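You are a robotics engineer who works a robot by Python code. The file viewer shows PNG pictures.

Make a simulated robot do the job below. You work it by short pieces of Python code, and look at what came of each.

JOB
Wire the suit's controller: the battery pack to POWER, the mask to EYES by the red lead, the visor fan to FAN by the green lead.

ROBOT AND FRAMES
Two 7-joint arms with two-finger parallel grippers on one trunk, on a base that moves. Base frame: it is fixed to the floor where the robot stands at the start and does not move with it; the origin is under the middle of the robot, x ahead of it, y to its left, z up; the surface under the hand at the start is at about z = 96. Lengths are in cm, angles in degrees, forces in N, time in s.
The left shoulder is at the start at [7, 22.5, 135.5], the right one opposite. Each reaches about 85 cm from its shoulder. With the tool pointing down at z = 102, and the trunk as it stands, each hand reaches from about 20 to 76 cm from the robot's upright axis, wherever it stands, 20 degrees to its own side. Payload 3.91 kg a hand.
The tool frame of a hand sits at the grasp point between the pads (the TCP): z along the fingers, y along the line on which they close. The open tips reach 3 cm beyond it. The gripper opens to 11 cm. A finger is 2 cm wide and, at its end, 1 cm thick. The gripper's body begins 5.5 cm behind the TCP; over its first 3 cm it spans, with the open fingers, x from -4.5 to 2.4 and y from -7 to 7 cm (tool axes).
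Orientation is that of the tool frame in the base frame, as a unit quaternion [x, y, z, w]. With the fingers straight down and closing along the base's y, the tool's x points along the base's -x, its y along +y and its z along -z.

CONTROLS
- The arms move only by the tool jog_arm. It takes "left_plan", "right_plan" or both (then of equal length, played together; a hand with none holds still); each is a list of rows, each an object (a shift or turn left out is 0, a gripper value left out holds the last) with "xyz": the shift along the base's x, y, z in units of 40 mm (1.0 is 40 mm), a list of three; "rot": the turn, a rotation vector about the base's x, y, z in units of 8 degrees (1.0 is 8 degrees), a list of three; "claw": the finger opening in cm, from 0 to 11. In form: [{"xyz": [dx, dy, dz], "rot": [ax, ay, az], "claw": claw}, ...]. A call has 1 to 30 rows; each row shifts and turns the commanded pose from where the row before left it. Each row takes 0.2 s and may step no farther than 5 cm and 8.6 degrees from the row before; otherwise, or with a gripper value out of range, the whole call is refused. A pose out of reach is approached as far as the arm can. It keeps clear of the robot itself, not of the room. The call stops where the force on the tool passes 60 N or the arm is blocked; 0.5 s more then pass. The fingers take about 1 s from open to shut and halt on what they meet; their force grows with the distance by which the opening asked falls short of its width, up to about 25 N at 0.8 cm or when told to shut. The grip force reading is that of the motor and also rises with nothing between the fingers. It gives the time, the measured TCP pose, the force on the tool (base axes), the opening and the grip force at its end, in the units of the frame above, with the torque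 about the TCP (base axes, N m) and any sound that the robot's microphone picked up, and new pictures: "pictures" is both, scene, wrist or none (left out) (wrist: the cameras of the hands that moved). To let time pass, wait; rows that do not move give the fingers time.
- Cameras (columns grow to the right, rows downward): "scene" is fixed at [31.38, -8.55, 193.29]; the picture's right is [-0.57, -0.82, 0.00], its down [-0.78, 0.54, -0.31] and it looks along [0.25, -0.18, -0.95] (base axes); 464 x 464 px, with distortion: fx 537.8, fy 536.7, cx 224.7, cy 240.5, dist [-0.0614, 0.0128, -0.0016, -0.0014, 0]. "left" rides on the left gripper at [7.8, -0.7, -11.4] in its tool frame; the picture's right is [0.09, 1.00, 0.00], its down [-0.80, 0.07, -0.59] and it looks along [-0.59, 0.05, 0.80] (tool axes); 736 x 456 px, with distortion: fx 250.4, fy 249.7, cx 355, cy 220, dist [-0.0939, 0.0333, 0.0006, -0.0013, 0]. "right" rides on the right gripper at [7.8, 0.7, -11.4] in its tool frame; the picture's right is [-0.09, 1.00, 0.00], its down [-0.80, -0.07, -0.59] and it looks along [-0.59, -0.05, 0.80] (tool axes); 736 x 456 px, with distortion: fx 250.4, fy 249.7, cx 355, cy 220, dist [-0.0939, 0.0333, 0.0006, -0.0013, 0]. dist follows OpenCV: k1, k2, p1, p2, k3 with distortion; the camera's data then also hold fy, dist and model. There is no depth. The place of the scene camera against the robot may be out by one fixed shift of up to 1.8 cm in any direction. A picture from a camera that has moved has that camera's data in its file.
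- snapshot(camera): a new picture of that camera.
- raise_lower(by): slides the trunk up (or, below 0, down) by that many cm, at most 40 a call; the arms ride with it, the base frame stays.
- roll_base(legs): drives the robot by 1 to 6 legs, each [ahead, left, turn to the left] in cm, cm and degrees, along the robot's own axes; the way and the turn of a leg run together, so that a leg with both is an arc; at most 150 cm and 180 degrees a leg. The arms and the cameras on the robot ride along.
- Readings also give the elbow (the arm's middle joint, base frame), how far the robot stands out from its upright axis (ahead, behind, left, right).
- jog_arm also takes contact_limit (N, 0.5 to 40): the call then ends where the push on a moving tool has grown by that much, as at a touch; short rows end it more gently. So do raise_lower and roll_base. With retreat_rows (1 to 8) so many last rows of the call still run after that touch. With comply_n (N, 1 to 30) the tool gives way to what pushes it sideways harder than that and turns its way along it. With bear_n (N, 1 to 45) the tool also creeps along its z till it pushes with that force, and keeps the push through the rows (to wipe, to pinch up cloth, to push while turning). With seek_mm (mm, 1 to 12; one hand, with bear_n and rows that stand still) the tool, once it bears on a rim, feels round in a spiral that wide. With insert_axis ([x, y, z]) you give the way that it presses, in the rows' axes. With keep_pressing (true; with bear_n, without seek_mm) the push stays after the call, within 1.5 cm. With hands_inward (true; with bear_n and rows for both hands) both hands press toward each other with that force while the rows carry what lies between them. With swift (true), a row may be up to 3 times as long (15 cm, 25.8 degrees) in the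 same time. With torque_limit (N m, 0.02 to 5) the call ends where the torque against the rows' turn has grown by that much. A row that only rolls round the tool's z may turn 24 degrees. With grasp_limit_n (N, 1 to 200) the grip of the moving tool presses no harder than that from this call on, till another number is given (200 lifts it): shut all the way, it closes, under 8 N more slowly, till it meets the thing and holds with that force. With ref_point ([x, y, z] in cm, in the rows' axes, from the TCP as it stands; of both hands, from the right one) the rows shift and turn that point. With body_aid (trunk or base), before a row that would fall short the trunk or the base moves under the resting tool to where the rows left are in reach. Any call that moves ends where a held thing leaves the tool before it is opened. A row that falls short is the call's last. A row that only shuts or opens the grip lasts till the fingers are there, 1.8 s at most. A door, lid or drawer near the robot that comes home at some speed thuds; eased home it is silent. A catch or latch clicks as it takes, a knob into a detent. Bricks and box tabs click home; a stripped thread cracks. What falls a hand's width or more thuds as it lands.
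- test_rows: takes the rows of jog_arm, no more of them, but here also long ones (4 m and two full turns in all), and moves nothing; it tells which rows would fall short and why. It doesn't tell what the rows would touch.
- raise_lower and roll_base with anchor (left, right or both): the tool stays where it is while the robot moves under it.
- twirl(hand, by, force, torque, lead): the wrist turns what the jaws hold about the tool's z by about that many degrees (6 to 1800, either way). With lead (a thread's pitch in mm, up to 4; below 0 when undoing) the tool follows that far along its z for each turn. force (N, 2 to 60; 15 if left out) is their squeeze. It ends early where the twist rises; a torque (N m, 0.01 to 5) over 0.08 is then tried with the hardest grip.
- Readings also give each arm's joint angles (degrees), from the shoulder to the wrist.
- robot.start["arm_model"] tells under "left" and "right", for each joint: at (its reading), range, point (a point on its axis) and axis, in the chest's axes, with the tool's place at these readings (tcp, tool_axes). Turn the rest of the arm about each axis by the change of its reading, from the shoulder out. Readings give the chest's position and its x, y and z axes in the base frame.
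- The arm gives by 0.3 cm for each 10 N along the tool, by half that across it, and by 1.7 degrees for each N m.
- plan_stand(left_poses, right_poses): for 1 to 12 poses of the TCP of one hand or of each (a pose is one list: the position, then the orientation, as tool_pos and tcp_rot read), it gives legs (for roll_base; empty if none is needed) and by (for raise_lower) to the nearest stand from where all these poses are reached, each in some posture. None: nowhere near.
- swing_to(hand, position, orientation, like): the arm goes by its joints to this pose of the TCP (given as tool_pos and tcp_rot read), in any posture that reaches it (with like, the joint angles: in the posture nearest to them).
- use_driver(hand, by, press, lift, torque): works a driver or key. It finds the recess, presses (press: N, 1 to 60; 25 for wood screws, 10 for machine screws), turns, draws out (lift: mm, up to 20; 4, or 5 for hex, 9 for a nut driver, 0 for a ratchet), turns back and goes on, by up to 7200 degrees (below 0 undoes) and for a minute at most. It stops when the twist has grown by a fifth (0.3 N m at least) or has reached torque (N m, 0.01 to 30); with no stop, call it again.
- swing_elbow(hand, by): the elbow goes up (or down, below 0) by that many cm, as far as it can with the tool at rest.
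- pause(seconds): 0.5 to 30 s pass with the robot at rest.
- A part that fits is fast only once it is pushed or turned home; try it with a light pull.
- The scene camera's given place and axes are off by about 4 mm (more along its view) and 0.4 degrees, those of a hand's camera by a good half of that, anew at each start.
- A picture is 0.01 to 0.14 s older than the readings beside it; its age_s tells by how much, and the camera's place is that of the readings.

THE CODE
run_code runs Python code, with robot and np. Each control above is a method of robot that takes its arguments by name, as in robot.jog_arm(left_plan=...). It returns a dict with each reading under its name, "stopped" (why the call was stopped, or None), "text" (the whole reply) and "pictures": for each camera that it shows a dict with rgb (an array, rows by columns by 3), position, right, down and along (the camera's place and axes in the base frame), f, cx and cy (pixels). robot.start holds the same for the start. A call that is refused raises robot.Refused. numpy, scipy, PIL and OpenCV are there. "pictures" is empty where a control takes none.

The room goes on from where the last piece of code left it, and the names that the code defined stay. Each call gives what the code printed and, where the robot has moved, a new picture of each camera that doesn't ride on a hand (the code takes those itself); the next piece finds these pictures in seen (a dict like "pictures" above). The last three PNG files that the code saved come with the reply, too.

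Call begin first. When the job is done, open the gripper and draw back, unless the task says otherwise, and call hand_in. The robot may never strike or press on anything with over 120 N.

Request:
begin()

```text
The code runs in /workdir/runs/start0.
time: 0.0
left_tool_pos: [47.78, 8.44, 128.3]
left_tcp_rot: [0.0, 1.0, 0.0, -0.001]
left_force: [0.4, 0.1, 0.8]
left_wrist_torque: [0.01, -0.02, 0.01]
left_grip_width: 10.99
left_finger_force: 0.1
left_joint angles: [132.5, 21.0, -111.4, 93.7, -83.7, 38.7, 157.3]
left_elbow: [28.67, 31.66, 154.28]
right_tool_pos: [45.58, -44.69, 122.7]
right_tcp_rot: [-0.001, 1.0, 0.001, 0.0]
right_force: [-0.4, 0.5, 0.6]
right_wrist_torque: [0.01, 0.0, -0.03]
right_grip_width: 11.03
right_finger_force: 0.1
right_joint angles: [-20.3, 130.0, 13.6, 95.3, -73.9, 35.7, 112.7]
right_elbow: [15.71, -44.99, 153.18]
trunk travel left (down, up): [-85.0, 9.0]
robot x, y, heading: [0.04, -0.08, -0.0]
stands out: [52.8, 26.5, 38.5, 52.9]
chest position: [0.51, -0.16, 135.58]
chest axes: [[1.0, 0.0, -0.0039], [0.0, 1.0, 0.0014], [0.0039, -0.0014, 1.0]]
at 0 s; pictures: scene
```

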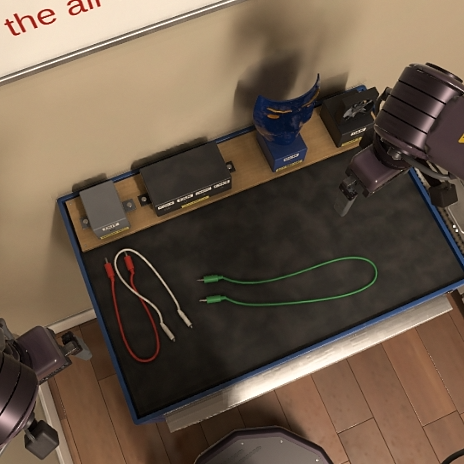

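```python
from PIL import Image
import cv2, json
print(robot.start.keys())
print(robot.start['arm_model'])
def save(p,name,scale=1):
    im=Image.fromarray(p['rgb'])
    if scale!=1: im=im.resize((int(im.width*scale),int(im.height*scale)),Image.LANCZOS)
    im.save(name)
P={}
for c in ['scene','left','right']:
    r=robot.snapshot(camera=c)
    p=r['pictures'][c]; P[c]=p
    print(c,{k:v for k,v in p.items() if k!='rgb'})
    save(p,c+'.png',2.5 if c=='scene' else 1.6)
```

```text
dict_keys(['stopped', 'text', 'time', 'left_tool_pos', 'left_tcp_rot', 'left_force', 'left_wrist_torque', 'left_grip_width', 'left_finger_force', 'left_joint angles', 'left_elbow', 'right_tool_pos', 'right_tcp_rot', 'right_force', 'right_wrist_torque', 'right_grip_width', 'right_finger_force', 'right_joint angles', 'right_elbow', 'trunk travel left (down, up)', 'robot x, y, heading', 'stands out', 'chest position', 'chest axes', 'pictures', 'arm_model'])
{'left': {'at': [132.55, 20.98, -111.42, 93.67, -83.72, 38.72, 157.28], 'range': [[-66.0, 170.0], [-23.0, 147.0], [-147.0, 147.0], [2.0, 144.0], [-84.0, 84.0], [-115.0, 115.0], [-172.0, 172.0]], 'point': [[6.47, 15.69, 0.02], [6.47, 22.69, 0.01], [12.64, 25.92, 5.71], [28.02, 31.72, 18.94], [42.21, 6.95, 17.89], [46.58, 8.75, 12.06], [46.61, 8.74, 6.56]], 'axis': [[0.0, -1.0, 0.0014], [-0.679, 0.0011, 0.7341], [-0.6855, -0.3589, -0.6335], [0.5361, 0.3399, -0.7727], [-0.7156, -0.3026, -0.6296], [-0.3865, 0.9223, -0.004], [-0.0064, 0.0016, 1.0]], 'slides': [False, False, False, False, False, False, False], 'tcp': [46.7, 8.72, -6.94], 'tool_axes': [[-1.0, -0.0003, -0.0064], [-0.0003, 1.0, -0.0016], [0.0064, -0.0016, -1.0]]}, 'right': {'at': [-20.27, 129.96, 13.59, 95.25, -73.89, 35.74, 112.65], 'range': [[-66.0, 170.0], [-23.0, 147.0], [-147.0, 147.0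], [2.0, 144.0], [-84.0, 84.0], [-115.0, 115.0], [-172.0, 172.0]], 'point': [[6.47, -15.31, 0.07], [6.47, -22.31, 0.08], [8.45, -29.2, 5.52], [15.02, -44.97, 17.88], [42.73, -40.2, 12.82], [44.46, -44.24, 6.75], [44.5, -44.25, 1.25]], 'axis': [[0.0, -1.0, 0.0014], [-0.9394, 0.0005, 0.3427], [0.2201, -0.7657, 0.6044], [0.0346, 0.6254, 0.7796], [0.3084, -0.7486, 0.5869], [0.9229, 0.385, 0.0062], [0.007, -0.0009, -1.0]], 'slides': [False, False, False, False, False, False, False], 'tcp': [44.6, -44.26, -12.25], 'tool_axes': [[-1.0, 0.0001, -0.007], [0.0001, 1.0, -0.0009], [0.007, -0.0009, -1.0]]}}
scene {'position': array([ 31.38,  -8.55, 193.29]), 'right': array([-0.5701, -0.8216,  0.    ]), 'down': array([-0.7819,  0.5425, -0.3072]), 'along': array([ 0.2524, -0.1751, -0.9516]), 'f': 537.8, 'cx': 224.7, 'cy': 240.5, 'fy': 536.7, 'dist': array([-0.0614,  0.0128, -0.0016, -0.0014,  0.    ]), 'model': 'radial', 'age_s': 0.092}
left {'position': array([ 40.  ,   7.68, 139.64]), 'right': array([-0.0888,  0.9961,  0.0025]), 'down': array([0.802 , 0.07  , 0.5933]), 'along': array([ 0.5907,  0.0546, -0.805 ]), 'f': 250.4, 'cx': 355.0, 'cy': 220.0, 'fy': 249.7, 'dist': array([-0.0939,  0.0333,  0.0006, -0.0013,  0.    ]), 'model': 'radial', 'age_s': 0.078}
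right {'position': array([ 37.77, -43.98, 134.1 ]), 'right': array([0.0892, 0.996 , 0.0018]), 'down': array([ 0.8011, -0.0728,  0.594 ]), 'along': array([ 0.5918, -0.0515, -0.8045]), 'f': 250.4, 'cx': 355.0, 'cy': 220.0, 'fy': 249.7, 'dist': array([-0.0939,  0.0333,  0.0006, -0.0013,  0.    ]), 'model': 'radial', 'age_s': 0.101}
at 0 s; pictures: scene.png, left.png, right.png
```

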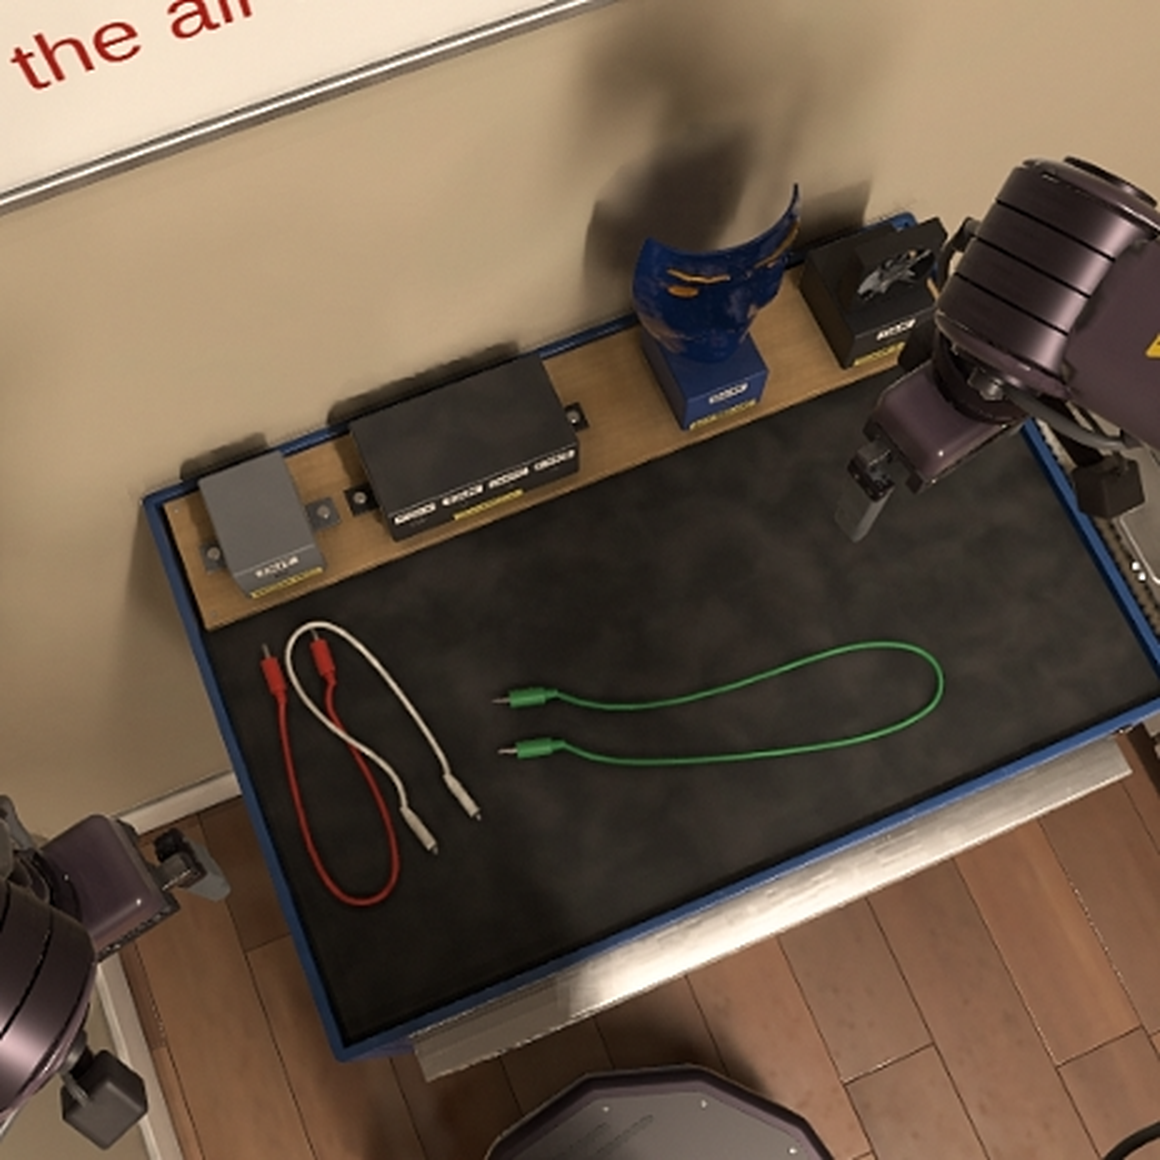

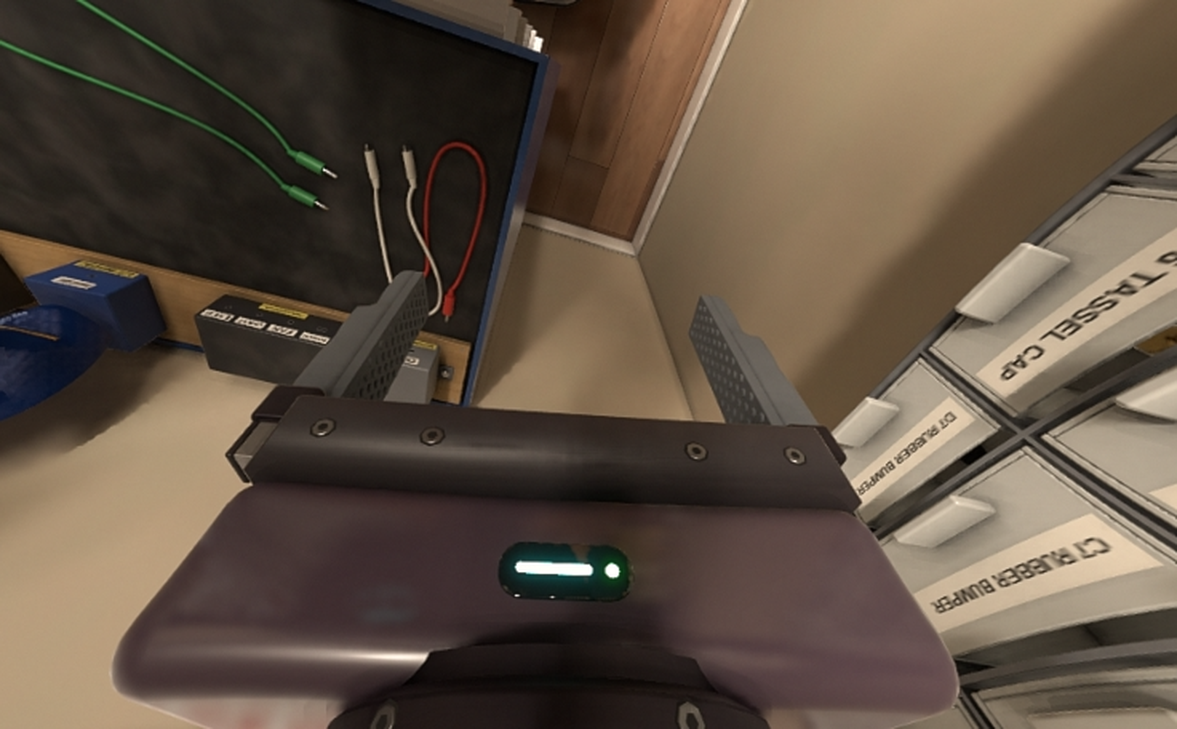

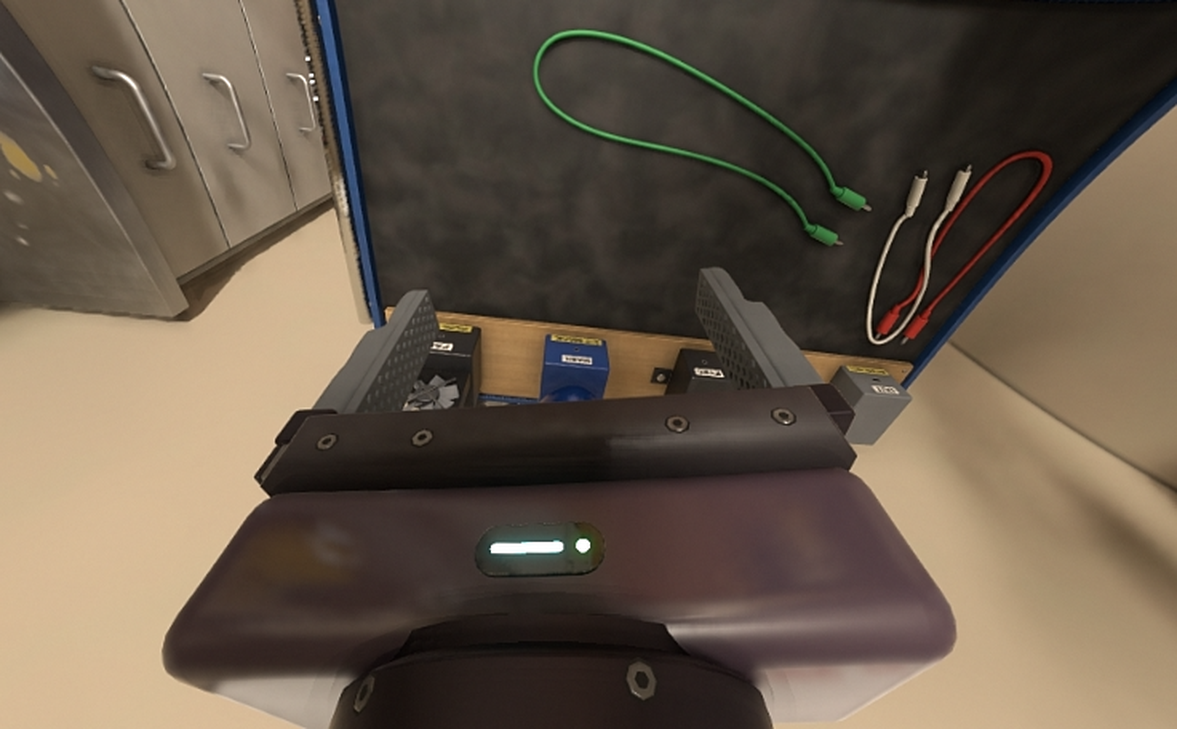

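```python
from scipy.spatial.transform import Rotation as Rot
np.set_printoptions(precision=2,suppress=True,linewidth=150)
def Kof(p): return np.array([[p['f'],0,p['cx']],[0,p.get('fy',p['f']),p['cy']],[0,0,1.]])
def Rof(p): return np.array([p['right'],p['down'],p['along']],float)
def ray(p,u,v):
    x=cv2.undistortPointsIter(np.array([[[u,v]]],float),Kof(p),np.array(p['dist'],float),None,None,(3,50,1e-9))[0,0]
    d=Rof(p).T@np.array([x[0],x[1],1.]); return np.array(p['position'],float),d/np.linalg.norm(d)
def onz(p,u,v,z):
    o,d=ray(p,u,v); return o+d*(z-o[2])/d[2]
def onplane(p,u,v,pt,n):
    o,d=ray(p,u,v); return o+d*(np.dot(np.array(pt)-o,n)/np.dot(d,n))
def proj(p,X):
    X=np.atleast_2d(np.array(X,float)); c=(X-np.array(p['position']))@Rof(p).T
    uv,_=cv2.projectPoints(c,np.zeros(3),np.zeros(3),Kof(p),np.array(p['dist'],float)); return uv[:,0,:]
def tri(obs):
    A=np.zeros((3,3));b=np.zeros(3)
    for p,u,v in obs:
        o,d=ray(p,u,v);M=np.eye(3)-np.outer(d,d);A+=M;b+=M@o
    X=np.linalg.solve(A,b)
    return X,[np.round(proj(p,X)[0]-[u,v],1) for p,u,v in obs]
S=P['scene']
for n,(u,v) in dict(tl=(145,497),tr=(908,213),bl=(340,1060),r=(1160,710),board_fl=(207,630),board_f2=(900,365),red1=(272,675),red2=(322,657),wh1=(420,830),wh2=(462,795),g1=(528,697),g2=(535,747),gloop=(940,680),redloop=(360,903),whloop=(315,625),batt_l=(250,600),batt_r=(325,572),ctl_l=(395,540),ctl_r=(580,472),mask_l=(688,430),mask_r=(760,403),fan_l=(848,367)).items():
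    print(n,onz(S,u/2.5,v/2.5,96))
print(tri([(S,528/2.5,697/2.5),(P['left'],303/1.6,197/1.6),(P['right'],823/1.6,235/1.6)]))
print(tri([(S,535/2.5,747/2.5),(P['left'],310/1.6,163/1.6),(P['right'],850/1.6,198/1.6)]))
```

```text
tl [82.86 -4.52 96.  ]
tr [ 68.88 -70.29  96.  ]
bl [38.48  5.15 96.  ]
r [ 24.45 -58.47  96.  ]
board_fl [70.61 -3.06 96.  ]
board_f2 [ 58.1 -60.5  96. ]
red1 [64.77 -5.31 96.  ]
red2 [63.83 -9.13 96.  ]
wh1 [48.72 -8.12 96.  ]
wh2 [ 49.12 -12.02  96.  ]
g1 [ 52.45 -20.12  96.  ]
g2 [ 49.03 -18.4   96.  ]
gloop [ 35.86 -46.23  96.  ]
redloop [46.77 -1.75 96.  ]
whloop [ 66.27 -10.02  96.  ]
batt_l [70.81 -6.98 96.  ]
batt_r [ 69.47 -12.88  96.  ]
ctl_l [ 68.61 -18.71  96.  ]
ctl_r [ 65.14 -33.72  96.  ]
mask_l [ 63.23 -42.86  96.  ]
mask_r [ 61.86 -49.02  96.  ]
fan_l [ 60.36 -56.89  96.  ]
(array([ 53.02, -19.85,  96.44]), [array([-3. , -2.2]), array([-1.8, -2.5]), array([-0.2, -1.5])])
(array([ 49.52, -18.15,  96.39]), [array([-2.7, -1.8]), array([-1.7, -2.4]), array([-0.3, -1.4])])
at 0 s; pictures: none, as the robot has not moved
```

```python
R0=Rot.from_quat([0,1,0,0])
def ori(yaw,tilt=0,roll=0):
    return Rot.from_euler('z',yaw,degrees=True)*Rot.from_euler('x',roll,degrees=True)*Rot.from_euler('y',-tilt,degrees=True)*R0
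ST=dict(robot.start)
def upd(r):
    for k,v in r.items():
        if k not in('pictures',): ST[k]=v
    return r
def pose(h): return np.array(ST[h+'_tool_pos'],float),Rot.from_quat(ST[h+'_tcp_rot'])
def rows_to(p0,r0,p1,r1,step=3.0,astep=7.0,claw=None,nmin=1):
    d=np.array(p1,float)-p0; rv=np.degrees((r1*r0.inv()).as_rotvec())
    n=max(nmin,int(np.ceil(max(np.linalg.norm(d)/step,np.linalg.norm(rv)/astep))))
    rows=[]
    for i in range(n):
        row={'xyz':[float(x) for x in d/n/4],'rot':[float(x) for x in rv/n/8]}
        if claw is not None: row['claw']=claw
        rows.append(row)
    return rows
def rep(h,r=None):
    p,q=pose(h); e=(q*R0.inv()).as_euler('ZXY',degrees=True)
    print(h,'pos',p,'yaw/roll/tilt',np.array([e[0],e[1],-e[2]]),'F',ST[h+'_force'],'T',ST[h+'_wrist_torque'],'w',ST[h+'_grip_width'],'g',ST[h+'_finger_force'],'stop',ST['stopped'])
def jog(h,rows,**kw):
    r=upd(robot.jog_arm(**{h+'_plan':rows},**kw)); return r
def goto(h,p1,r1=None,step=3.0,astep=7.0,claw=None,quiet=False,**kw):
    p0,r0=pose(h)
    if r1 is None: r1=r0
    rows=rows_to(p0,r0,p1,r1,step,astep,claw)
    while rows:
        r=jog(h,rows[:30],**kw); rows=rows[30:]
        if r['stopped']: break
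    if not quiet: rep(h)
    return r
def test(h,wps):
    p0,r0=pose(h); rows=[]
    for p1,r1 in wps:
        rows+=rows_to(p0,r0,p1,r1,step=400,astep=120); p0,r0=np.array(p1,float),r1
    r=robot.test_rows(**{h+'_plan':rows}); print(r['text']); return r
def snap(c):
    return robot.snapshot(camera=c)['pictures'][c]
def view(p,name,box=None,scale=1.6,flip=True,gamma=1.0,marks=None):
    im=p['rgb']
    if gamma!=1: im=(255*(im/255.)**gamma).astype(np.uint8)
    if box is None: box=(0,0,im.shape[1],im.shape[0])
    x0,y0,x1,y1=box
    im=cv2.resize(im[y0:y1,x0:x1],None,fx=scale,fy=scale,interpolation=cv2.INTER_CUBIC)
    im=np.ascontiguousarray(im)
    if marks is not None:
        for u,v in marks:
            cv2.drawMarker(im,(int(round((u-x0+.5)*scale-.5)),int(round((v-y0+.5)*scale-.5))),(0,255,255),cv2.MARKER_CROSS,10,1)
    if flip: im=im[::-1,::-1]
    Image.fromarray(im).save(name)
YAW=-12.
U=np.array([np.cos(np.radians(YAW)),np.sin(np.radians(YAW)),0]);V=np.array([-U[1],U[0],0]);Z=np.array([0,0,1.])
test('right',[([55,-24,118],ori(YAW,25)),([58,-24.3,107],ori(YAW,25)),([62,-8,107],ori(YAW,25)),([52,-58,107],ori(YAW,25))])
```

```text
right hand would fall short: row 3, 4 (row 3: joint 1, 2 at its end (1 is at the shoulder); short by 13.5 cm and 0.0 degrees; another posture of the arm reaches the last pose; with body_aid the robot looks for a place from which the rows are in reach)
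at 0 s; pictures: scene
```

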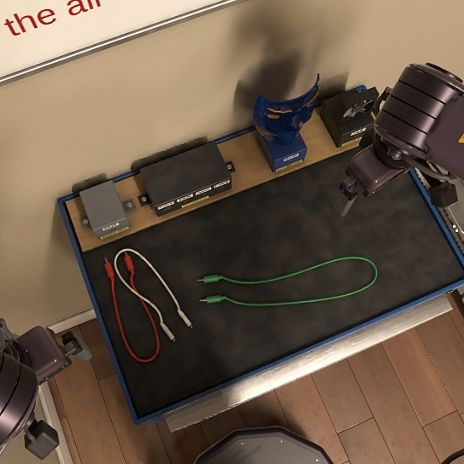

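```python
AM=robot.start['arm_model']
def fk(h,q,chest=None,full=False):
    m=AM[h]; R=np.eye(3); t=np.zeros(3); pts=[]
    for i in range(7):
        a=np.array(m['axis'][i]);a=a/np.linalg.norm(a);p=np.array(m['point'][i])
        pts.append(R@p+t)
        Ri=Rot.from_rotvec(a*np.radians(q[i]-m['at'][i])).as_matrix()
        t=t+R@(p-Ri@p); R=R@Ri
    P_=R@np.array(m['tcp'])+t; T=R@np.array(m['tool_axes']).T
    cp=np.array(ST['chest position']) if chest is None else np.array(chest); C=np.array(ST['chest axes']).T
    if full: return C@P_+cp,Rot.from_matrix(C@T),[C@x+cp for x in pts]
    return C@P_+cp,Rot.from_matrix(C@T)
from scipy.optimize import least_squares
def ik(h,p,r,q0,chest=None,w=0.02,margin=3):
    rg=np.array(AM[h]['range']); mid=rg.mean(1); hw=(rg[:,1]-rg[:,0])/2
    def f(q):
        P_,R_=fk(h,q,chest)
        return np.r_[P_-p,np.degrees((R_*r.inv()).as_rotvec())*0.5,0.3*((q-mid)/hw)**3]
    s=least_squares(f,np.clip(q0,rg[:,0]+margin+.1,rg[:,1]-margin-.1),bounds=(rg[:,0]+margin,rg[:,1]-margin))
    return s.x,np.linalg.norm(s.fun[:6])
print(fk('right',ST['right_joint angles']),fk('left',ST['left_joint angles']))
rng=np.random.default_rng(0)
def allik(h,p,r,n=14,chest=None):
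    rg=np.array(AM[h]['range']);out=[]
    for i in range(n):
        q,e=ik(h,np.array(p,float),r,rng.uniform(rg[:,0],rg[:,1]),chest)
        if e<0.3 and not any(np.abs(q-o).max()<8 for o in out): out.append(q)
    for q in out: print('  ',np.round(q),'elbow',fk(h,q,chest,True)[2][3])
    return out
for p in ([66,-9,102],[63,-25,102],[56,-59,102]):
    print(p); allik('right',p,ori(YAW,25))
r=goto('right',[54,-24,118],ori(YAW,25))
r=goto('right',[57,-24.3,108],ori(YAW,25))
print(ST['right_joint angles'],ST['right_elbow'])
c1=snap('right'); view(c1,'a.png'); view(c1,'b.png',(230,140,490,270),4.5,gamma=0.6)
```

```text
(array([ 45.05, -44.39, 123.08]), Rotation.from_matrix(array([[-1.,  0.,  0.],
                            [ 0.,  1., -0.],
                            [-0., -0., -1.]]))) (array([ 47.17,   8.56, 128.44]), Rotation.from_matrix(array([[-1., -0.,  0.],
                            [-0.,  1., -0.],
                            [-0., -0., -1.]])))
[66, -9, 102]
   [ 42.   4. -25.  67. -43. -81.  77.] elbow [ 28.31 -23.84 114.48]
[63, -25, 102]
   [ 27.   9.   0.  83. -41. -84.  51.] elbow [ 22.02 -27.13 110.  ]
   [ 74.  42. -82.  78. -65. -28. 130.] elbow [ 29.85 -40.94 129.32]
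[56, -59, 102]
   [-61. 122.  14.  69. -21.  18. 125.] elbow [ 22.18 -47.67 141.7 ]
   [ 66.  71. -75.  62. -54.  -3.  90.] elbow [ 17.74 -50.2  131.3 ]
   [ 32.  22.  44.  65. -43. -80.   6.] elbow [ 22.48 -35.2  113.22]
   [ 40.  12.  43.  67.  35. -81. -68.] elbow [ 26.61 -30.26 114.21]
right pos [ 53.93 -23.75 118.09] yaw/roll/tilt [-12.2    0.1   24.85] F [-0.6, -0.9, 0.2] T [0.01, -0.03, -0.03] w 11.03 g 0.0 stop None
right pos [ 56.9  -24.29 108.36] yaw/roll/tilt [-11.78  -0.07  25.2 ] F [0.8, 0.1, 0.1] T [0.01, 0.03, 0.0] w 11.03 g 0.0 stop None
[-59.8, 140.9, 42.9, 103.9, -50.9, -8.0, 161.9] [28.38, -40.28, 146.37]
at 4 s; pictures: scene, a.png, b.png
```

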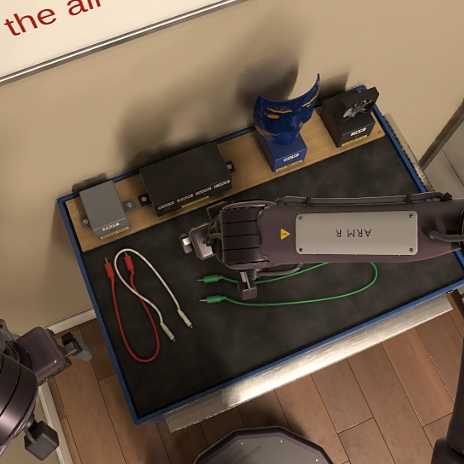

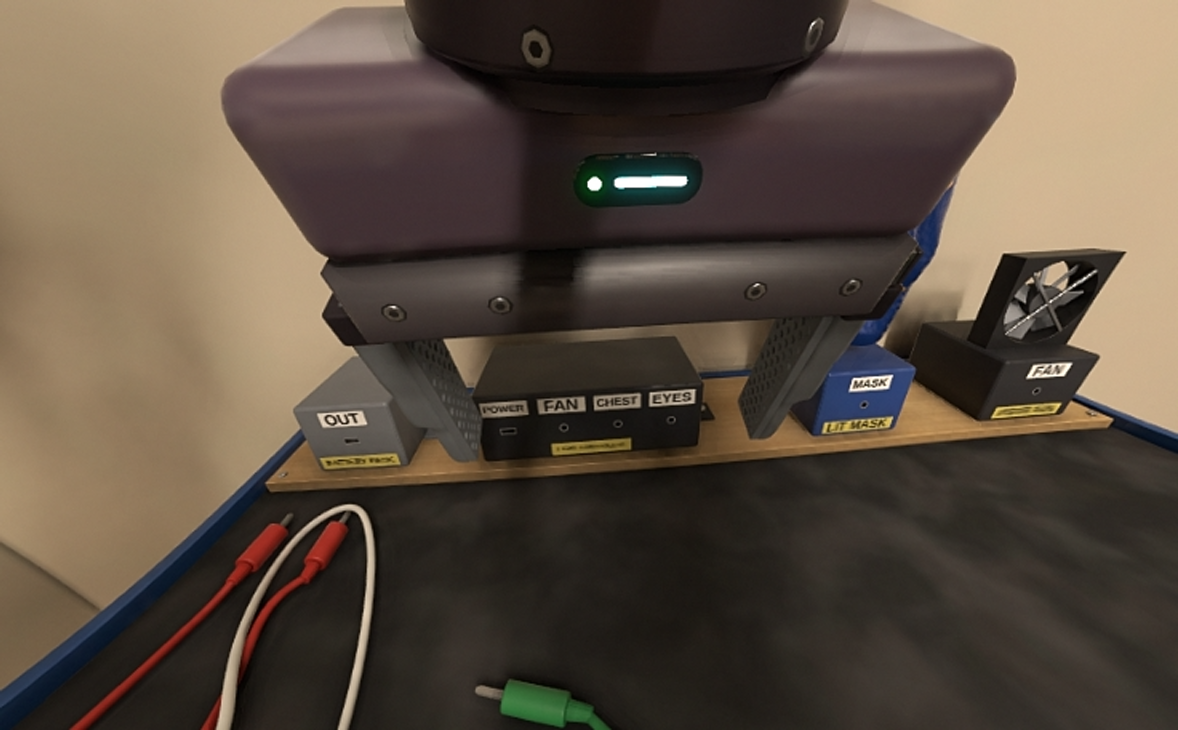

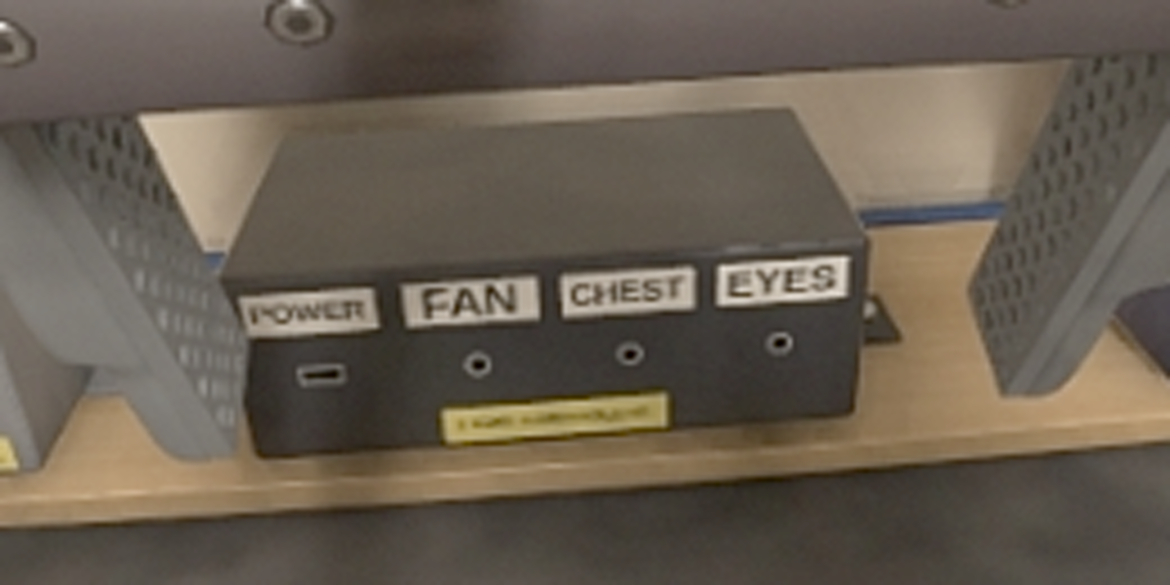

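```python
for nm,p,r in [('whitepick',[49,-8,99],ori(180,25)),('whitepick15',[49,-8,99],ori(180,15)),('batt',[66,-9,102],ori(YAW,25)),('batt15',[66,-9,102],ori(YAW,15)),('greenpick',[52,-20,99],ori(60,25)),('redpick',[64,-5,99],ori(-20,25)),('mask',[59,-45,102],ori(YAW,25))]:
    print(nm,p); allik('right',p,r,n=10)
print('swing');o=allik('right',[46,-35,120],ori(YAW,15),n=14)
```

```text
whitepick [49, -8, 99]
   [  97.    1. -135.   61.  -66.   49.  -33.] elbow [ 36.98 -21.5  137.66]
whitepick15 [49, -8, 99]
batt [66, -9, 102]
   [ 42.   4. -25.  67. -43. -81.  76.] elbow [ 28.3  -23.79 114.35]
batt15 [66, -9, 102]
   [ 45.  -3. -13.  57. -46. -88.  70.] elbow [ 29.68 -20.53 115.88]
greenpick [52, -20, 99]
   [109. -20. 144.  95.  58.  -5. 138.] elbow [ 34.62 -13.52 143.35]
   [  15.  -11.    8.   98.   44. -104. -108.] elbow [ 16.35 -16.79 107.51]
   [ 71.  57. -88.  96. -54.  -2.  65.] elbow [ 24.21 -46.4  129.67]
redpick [64, -5, 99]
   [ 42.   2. -35.  65. -37. -81.  87.] elbow [ 28.21 -22.57 114.21]
mask [59, -45, 102]
   [  85.  -14.  101.   77.   61.  -21. -138.] elbow [ 36.47 -17.22 132.69]
   [ 26.  11.  32.  81. -43. -84.  22.] elbow [ 21.2  -29.14 109.88]
   [ 67.  65. -76.  78. -58. -17. 108.] elbow [ 20.41 -48.88 130.48]
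swing
   [-18. 125.  20. 118. -63.  15. 149.] elbow [ 14.26 -46.64 151.82]
   [ 142.   68. -132.  115.  -81.    7.  144.] elbow [ 15.67 -49.77 144.57]
at 4 s; pictures: none, as the robot has not moved
```

```python
def track(h,wps,q0,chest=None,n=6):
    q=np.array(q0,float); p0,r0=fk(h,q,chest)
    for nm,p1,r1 in wps:
        p1=np.array(p1,float); rv=(r1*r0.inv()).as_rotvec(); worst=0
        for i in range(1,n+1):
            q,e=ik(h,p0+(p1-p0)*i/n,Rot.from_rotvec(rv*i/n)*r0,q,chest,margin=1); worst=max(worst,e)
        print(nm,np.round(q),'err %.2f worst %.2f'%(e,worst),'elbow',fk(h,q,chest,True)[2][3]); p0,r0=p1,r1
wps=[('ctl',[63,-25,102],ori(YAW,25)),('batt',[66,-9,102],ori(YAW,25)),('up',[52,-12,110],ori(YAW,20)),('mid',[50,-10,110],ori(90,20)),('wabove',[49,-8,110],ori(180,20)),('wpick',[49,-8,99],ori(180,20)),('up',[49,-8,110],ori(180,20)),('mid',[52,-12,110],ori(90,20)),('red',[64,-5,99],ori(-20,20)),('mask',[59,-45,102],ori(YAW,20)),('fan',[55,-59,102],ori(YAW,20))]
for cz in (135.58,143,125):
    print(cz); track('right',wps,[74,42,-82,78,-65,-28,130],chest=[0.51,-0.16,cz])
```

```text
135.58
ctl [ 74.  42. -82.  78. -65. -28. 130.] err 0.00 worst 0.00 elbow [ 29.85 -40.94 129.33]
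batt [ 42.   4. -25.  67. -43. -81.  77.] err 0.00 worst 0.00 elbow [ 28.32 -23.84 114.49]
up [  22.    9.  -28.  110.   15. -111.   24.] err 0.00 worst 0.00 elbow [ 19.69 -26.21 108.64]
mid [  16.  -20.    2.  105.    0. -114.  -86.] err 4.12 worst 4.12 elbow [ 16.84 -12.15 109.17]
wabove [  27.  -12.  -11.   81.   -0. -114. -163.] err 12.18 worst 12.18 elbow [ 21.99 -15.66 110.49]
wpick [  24.  -11.  -11.   74.   -0. -114. -164.] err 4.72 worst 10.99 elbow [ 20.94 -16.35 109.71]
up [  27.  -12.  -11.   81.   -0. -114. -163.] err 12.18 worst 12.18 elbow [ 21.99 -15.66 110.49]
mid [  21.  -19.    6.  100.    0. -114.  -89.] err 4.08 worst 11.48 elbow [ 18.99 -12.8  109.82]
red [ 43.  -1. -28.  60. -41. -83.  86.] err 0.00 worst 0.04 elbow [ 28.6  -21.04 114.78]
mask [ 29.  10.  31.  78. -39. -89.  17.] err 0.00 worst 0.00 elbow [ 22.53 -28.95 110.73]
fan [ 33.  23.  44.  64. -42. -85.   5.] err 0.00 worst 0.00 elbow [ 23.07 -35.31 113.71]
143
ctl [ 28.  20. -15.  74. -43. -68.  66.] err 0.00 worst 0.00 elbow [ 21.83 -32.05 118.73]
batt [ 44.   9. -40.  58. -40. -66.  84.] err 0.00 worst 0.00 elbow [ 28.99 -25.69 122.82]
up [ 15.  10. -30. 105.  19. -99.  22.] err 0.00 worst 0.00 elbow [ 16.53 -26.74 114.86]
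mid [  15.  -13.   -4.   98.   22. -114. -103.] err 0.01 worst 0.01 elbow [ 16.65 -15.72 115.39]
wabove [  25.  -11.  -11.   76.   -0. -114. -164.] err 7.22 worst 7.22 elbow [ 21.18 -16.16 117.31]
wpick [  25.  -15.    1.   66.  -29. -114. -144.] err 0.01 worst 5.95 elbow [ 20.89 -14.97 117.47]
up [  25.  -11.  -11.   76.   -0. -114. -164.] err 7.22 worst 7.22 elbow [ 21.18 -16.16 117.31]
mid [  19.  -12.   -1.   94.   23. -114. -106.] err 0.01 worst 6.58 elbow [ 18.54 -16.25 116.  ]
red [ 45.   1. -41.  49. -37. -69.  91.] err 0.00 worst 0.00 elbow [ 29.42 -21.83 123.05]
mask [ 24.  19.  22.  68. -45. -73.  31.] err 0.00 worst 0.00 elbow [ 20.16 -32.89 118.12]
fan [ 28.  28.  36.  53. -43. -70.  11.] err 0.00 worst 0.00 elbow [ 20.68 -37.56 120.95]
125
ctl [ 101.   42. -104.   84.  -69.  -11.  144.] err 0.00 worst 0.00 elbow [ 30.32 -40.96 129.1 ]
batt [  99.   14. -103.   66.  -72.  -10.  153.] err 0.00 worst 0.00 elbow [ 36.25 -27.94 129.1 ]
up [ 115.   31. -102.  102.  -83.    2.  171.] err 0.88 worst 0.88 elbow [ 31.3  -36.39 135.91]
mid [ 121.   38. -113.  100.  -63.   32.   67.] err 0.00 worst 0.00 elbow [ 28.65 -39.54 136.96]
wabove [ 130.    3. -139.   79.  -64.   67.  -26.] err 0.01 worst 0.01 elbow [ 30.87 -22.65 143.27]
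wpick [ 114.    6. -133.   77.  -65.   50.  -26.] err 0.00 worst 0.01 elbow [ 34.95 -24.36 135.87]
up [ 130.    3. -139.   79.  -64.   67.  -26.] err 0.01 worst 0.01 elbow [ 30.87 -22.65 143.27]
mid [ 121.   38. -115.   95.  -63.   34.   63.] err 0.00 worst 0.01 elbow [ 28.71 -39.47 136.96]
red [  96.    5. -104.   58.  -76.   -7.  163.] err 0.01 worst 0.01 elbow [ 36.91 -23.23 127.73]
mask [ 102.   63. -104.   78.  -70.   -3.  117.] err 0.00 worst 0.01 elbow [ 22.07 -48.31 127.83]
fan [ 100.   71. -101.   62.  -70.    2.   94.] err 0.00 worst 0.00 elbow [ 18.37 -50.24 126.65]
at 4 s; pictures: none, as the robot has not moved
```

```python
r=goto('right',[50,-30,120],ori(YAW,20))
r=goto('right',[48,-38,120],ori(YAW,15))
print(ST['right_joint angles'])
try:
    r=upd(robot.swing_to(hand='right',position=[48,-38,120],orientation=list(ori(YAW,15).as_quat()),like=[130,65,-122,108,-78,5,135]))
    print(r['text'])
except robot.Refused as e: print('refused',e)
```

```text
right pos [ 50.06 -30.02 119.61] yaw/roll/tilt [-11.89  -0.01  19.91] F [-0.4, 0.3, -0.3] T [0.02, -0.02, -0.01] w 11.03 g 0.0 stop None
right pos [ 47.93 -37.95 120.03] yaw/roll/tilt [-12.06  -0.15  15.04] F [1.0, -0.8, -0.4] T [0.0, 0.01, 0.0] w 11.03 g 0.0 stop None
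[-24.9, 117.3, 29.5, 111.0, -72.1, 11.9, 140.6]
time: 13.7
left_tool_pos: [47.67, 8.33, 128.2]
left_tcp_rot: [0.0, 1.0, 0.0, -0.001]
left_force: [0.9, -0.4, 0.6]
left_wrist_torque: [0.03, 0.0, -0.01]
left_grip_width: 10.99
left_finger_force: 0.1
left_joint angles: [132.5, 20.9, -111.4, 93.5, -83.9, 38.8, 157.2]
left_elbow: [28.61, 31.42, 154.21]
right_tool_pos: [47.94, -37.94, 120.03]
right_tcp_rot: [0.103, 0.986, -0.012, 0.129]
right_force: [0.2, -0.4, 0.3]
right_wrist_torque: [-0.02, -0.02, -0.01]
right_grip_width: 11.03
right_finger_force: 0.1
right_joint angles: [134.3, 71.0, -122.8, 108.6, -84.4, 4.9, 136.7]
right_elbow: [15.87, -50.25, 142.56]
trunk travel left (down, up): [-85.0, 9.0]
robot x, y, heading: [0.04, -0.08, -0.0]
stands out: [52.8, 26.5, 38.5, 57.9]
chest position: [0.53, -0.07, 135.52]
chest axes: [[1.0, 0.0, -0.0038], [0.0, 1.0, 0.0014], [0.0038, -0.0014, 1.0]]
at 14 s; pictures: scene
```

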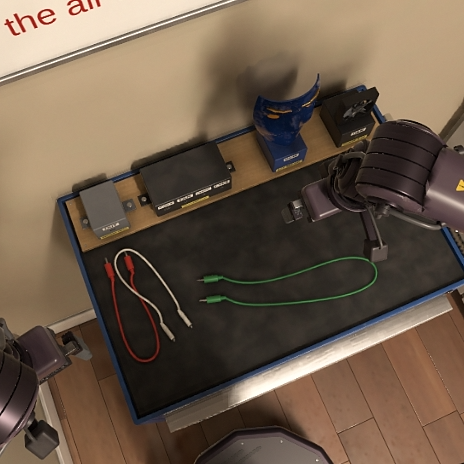

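```python
r=upd(robot.raise_lower(by=-7)); rep('right'); rep('left'); print(ST['chest position'])
VW=[]
def shot(name,h='right'):
    p=snap(h); p=dict(p); p['name']=name; p['tcp']=pose(h); VW.append(p); return p
c1=dict(c1); c1['name']='c1'; c1['tcp']=(np.array([56.9,-24.29,108.36]),None); VW.append(c1)
r=goto('right',[49,-56,108],ori(YAW,25)); print(ST['right_joint angles'])
c2=shot('c2'); view(c2,'a.png',gamma=0.7)
r=goto('right',[53,-43,107],ori(YAW,25)); print(ST['right_joint angles'])
c3=shot('c3'); view(c3,'b.png',gamma=0.7)
```

```text
right pos [ 47.99 -38.17 118.74] yaw/roll/tilt [-11.91   0.17  14.89] F [0.9, -0.3, 0.2] T [0.0, -0.02, 0.04] w 11.03 g 0.0 stop the arm was blocked (left forearm on something outside, left, 1.49 m up); the commanded pose is now the measured one
left pos [ 47.66   8.29 127.05] yaw/roll/tilt [-0.    0.11 -0.11] F [0.0, -0.1, 0.0] T [0.03, -0.03, 0.02] w 10.99 g 0.1 stop the arm was blocked (left forearm on something outside, left, 1.49 m up); the commanded pose is now the measured one
[0.54, -0.44, 134.33]
right pos [ 49.   -56.   107.78] yaw/roll/tilt [-11.81  -0.22  24.88] F [-0.4, -0.6, -0.5] T [-0.02, 0.03, -0.02] w 11.03 g 0.0 stop None
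[122.9, 89.5, -127.3, 90.8, -61.1, -5.5, 101.8]
right pos [ 52.95 -42.72 107.02] yaw/roll/tilt [-12.06   0.21  25.06] F [0.4, -0.1, -0.1] T [0.0, 0.04, -0.02] w 11.03 g 0.1 stop None
[114.5, 75.5, -124.5, 101.7, -58.0, -11.2, 125.6]
at 18 s; pictures: scene, a.png, b.png
```

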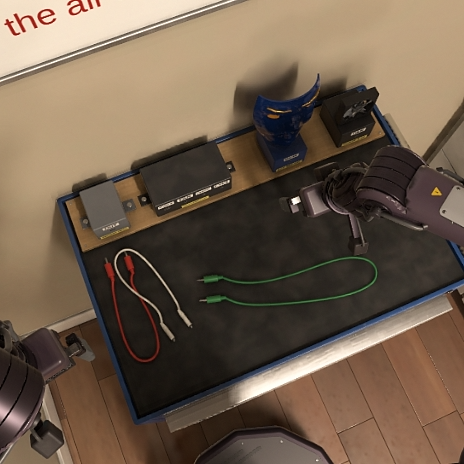

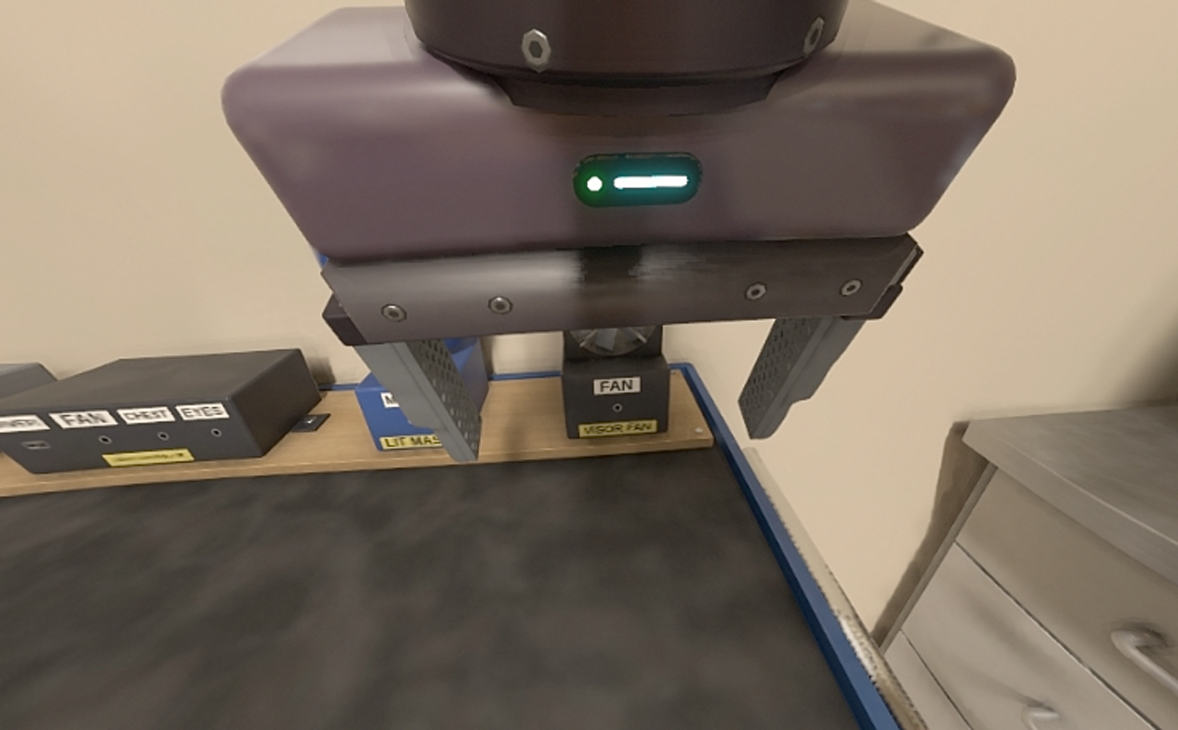

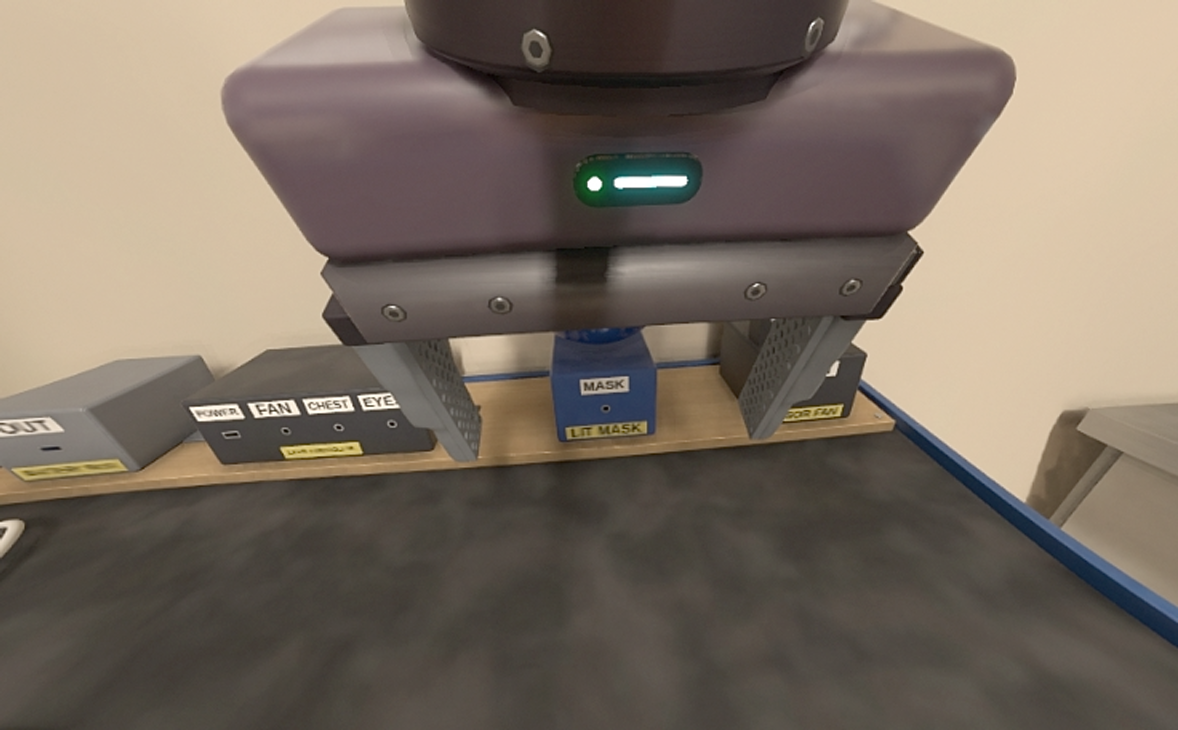

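```python
print(ST['chest position'],ST['chest axes'],ST['left_elbow'],ST['robot x, y, heading'])
r=upd(robot.raise_lower(by=3)); print(r['text'])
l1=snap('left'); view(l1,'a.png',flip=False)
```

```text
[0.46, -0.24, 134.37] [[1.0, -0.0001, -0.0033], [0.0001, 1.0, 0.0023], [0.0033, -0.0023, 1.0]] [28.71, 31.46, 153.03] [0.04, -0.08, -0.0]
time: 19.1
left_tool_pos: [47.74, 8.34, 129.88]
left_tcp_rot: [0.0, 1.0, 0.0, -0.002]
left_force: [0.0, 0.1, 0.9]
left_wrist_torque: [0.02, 0.01, 0.02]
left_grip_width: 10.99
left_finger_force: 0.1
left_joint angles: [132.8, 20.9, -111.6, 93.5, -83.8, 39.0, 157.1]
left_elbow: [28.68, 31.64, 156.27]
right_tool_pos: [53.04, -42.69, 110.04]
right_tcp_rot: [0.103, 0.971, -0.021, 0.216]
right_force: [0.6, -0.1, 1.3]
right_wrist_torque: [0.02, 0.01, 0.0]
right_grip_width: 11.03
right_finger_force: 0.0
right_joint angles: [114.2, 75.8, -123.4, 101.8, -58.7, -11.2, 125.4]
right_elbow: [15.66, -51.51, 139.9]
the left forearm leant on something, up to 5 N
trunk travel left (down, up): [-86.8, 7.2]
robot x, y, heading: [0.04, -0.08, -0.0]
stands out: [56.4, 26.5, 38.5, 58.3]
chest position: [0.55, -0.28, 137.1]
chest axes: [[1.0, 0.0, -0.0042], [0.0, 1.0, 0.0017], [0.0042, -0.0017, 1.0]]
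stops so far: 1
at 19 s; pictures: scene, a.png
```

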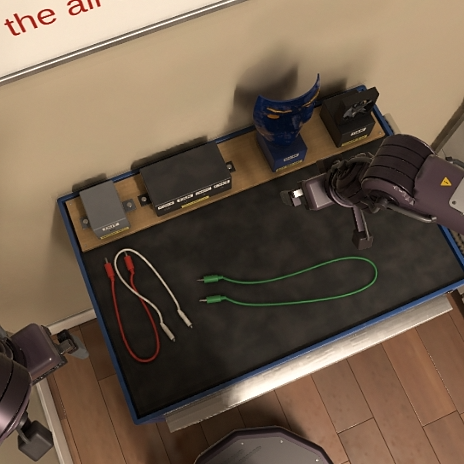

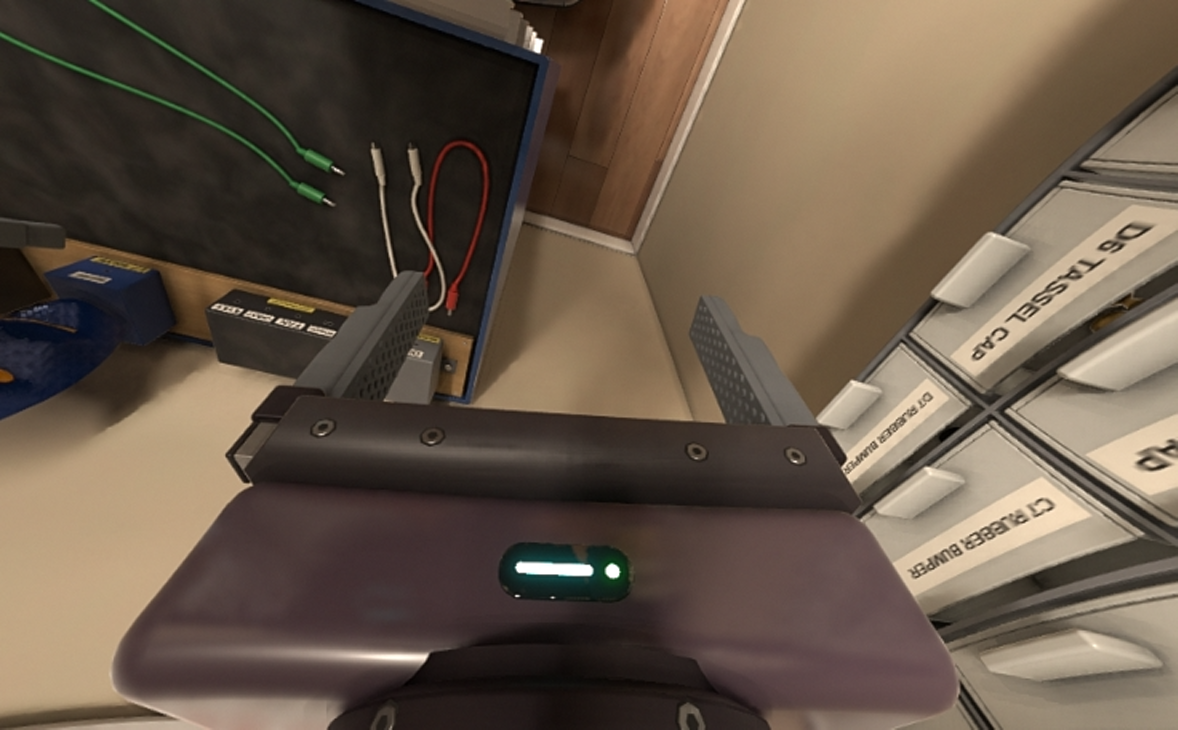

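```python
L0=P['left']
for nm,a,b in [('D6handle corner',(1026,243),(988,233)),('grid cross',(1030,438),(992,412)),('D6 bottom',(925,352),(905,337)),('D6 top',(1118,180),(1065,172)),('C7 handle',(955,496),(928,467))]:
    print(nm,tri([(L0,a[0]/1.6,a[1]/1.6),(l1,b[0]/1.6,b[1]/1.6)]))
print(L0['position'],l1['position'])
print('floor corner',onz(l1,637/1.6,252/1.6,0),onz(l1,740/1.6,5/1.6,0))
print([np.round(x,1) for x in fk('left',ST['left_joint angles'],full=True)[2]])
r=upd(robot.pause(seconds=0.5)); print(r['text'])
```

```text
D6handle corner (array([ 44.21,  28.51, 123.48]), [array([-1.7,  2. ]), array([ 1.5, -1.8])])
grid cross (array([ 51.49,  29.92, 128.28]), [array([-2. ,  1.2]), array([ 1.8, -1.1])])
D6 bottom (array([ 51.99,  31.12, 120.79]), [array([-1. ,  0.8]), array([ 1. , -0.8])])
D6 top (array([ 41.55,  29.62, 123.54]), [array([-1. ,  0.8]), array([ 0.9, -0.8])])
C7 handle (array([ 55.06,  28.29, 129.01]), [array([-1.2,  0.6]), array([ 1.2, -0.6])])
[ 40.     7.68 139.64] [ 40.15   7.65 141.4 ]
floor corner [95.33 38.71  0.  ] [19.74 54.36  0.  ]
[array([  7. ,  15.4, 137.1]), array([  7. ,  22.4, 137.1]), array([ 13.2,  25.6, 142.8]), array([ 28.6,  31.4, 156.1]), array([ 42.9,   6.6, 154.9]), array([ 47.2,   8.5, 149.1]), array([ 47.2,   8.5, 143.6])]
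time: 19.6
left_tool_pos: [47.54, 8.42, 129.97]
left_tcp_rot: [0.0, 1.0, 0.0, -0.001]
left_force: [-0.6, -0.4, 0.2]
left_mean force: [0.23, -0.22, 0.09]
left_wrist_torque: [-0.02, 0.03, 0.03]
left_grip_width: 10.99
left_finger_force: 0.1
left_joint angles: [132.9, 20.9, -111.6, 93.6, -83.8, 39.0, 157.1]
left_elbow: [28.68, 31.64, 156.27]
right_tool_pos: [52.92, -42.7, 110.16]
right_tcp_rot: [0.103, 0.971, -0.021, 0.216]
right_force: [0.0, 0.4, 0.0]
right_mean force: [0.09, -0.43, 0.68]
right_wrist_torque: [0.0, 0.02, 0.03]
right_grip_width: 11.03
right_finger_force: 0.1
right_joint angles: [114.2, 75.8, -123.3, 101.9, -58.7, -11.2, 125.4]
right_elbow: [15.53, -51.37, 139.83]
trunk travel left (down, up): [-86.8, 7.2]
robot x, y, heading: [0.04, -0.08, -0.0]
stands out: [56.4, 26.5, 38.5, 58.3]
chest position: [0.59, -0.28, 137.13]
chest axes: [[1.0, 0.0, -0.0037], [0.0, 1.0, 0.0016], [0.0037, -0.0016, 1.0]]
stops so far: 1
at 20 s; pictures: scene
```

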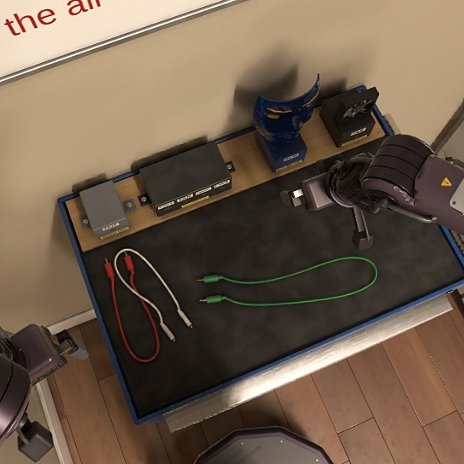

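```python
r=upd(robot.raise_lower(by=1.5,contact_limit=5)); print(r['stopped'],ST['chest position'],ST['left_elbow'],[l for l in r['text'].split('\n') if 'lean' in l])
test('right',[([60,-24,106],ori(YAW,25)),([66,-9,102],ori(YAW,25))])
test('right',[([52,-20,110],ori(60,20)),([49,-10,108],ori(130,20)),([49,-8,108],ori(180,20)),([49,-8,99],ori(180,20)),([49,-8,108],ori(180,20)),([52,-14,108],ori(90,20)),([60,-20,105],ori(YAW,20)),([65,-20,102],ori(YAW,20)),([67,-9,102],ori(YAW,20))])
```

```text
None [0.49, -0.19, 138.52] [28.39, 31.43, 157.51] []
every row is in reach
every row is in reach
at 21 s; pictures: scene
```

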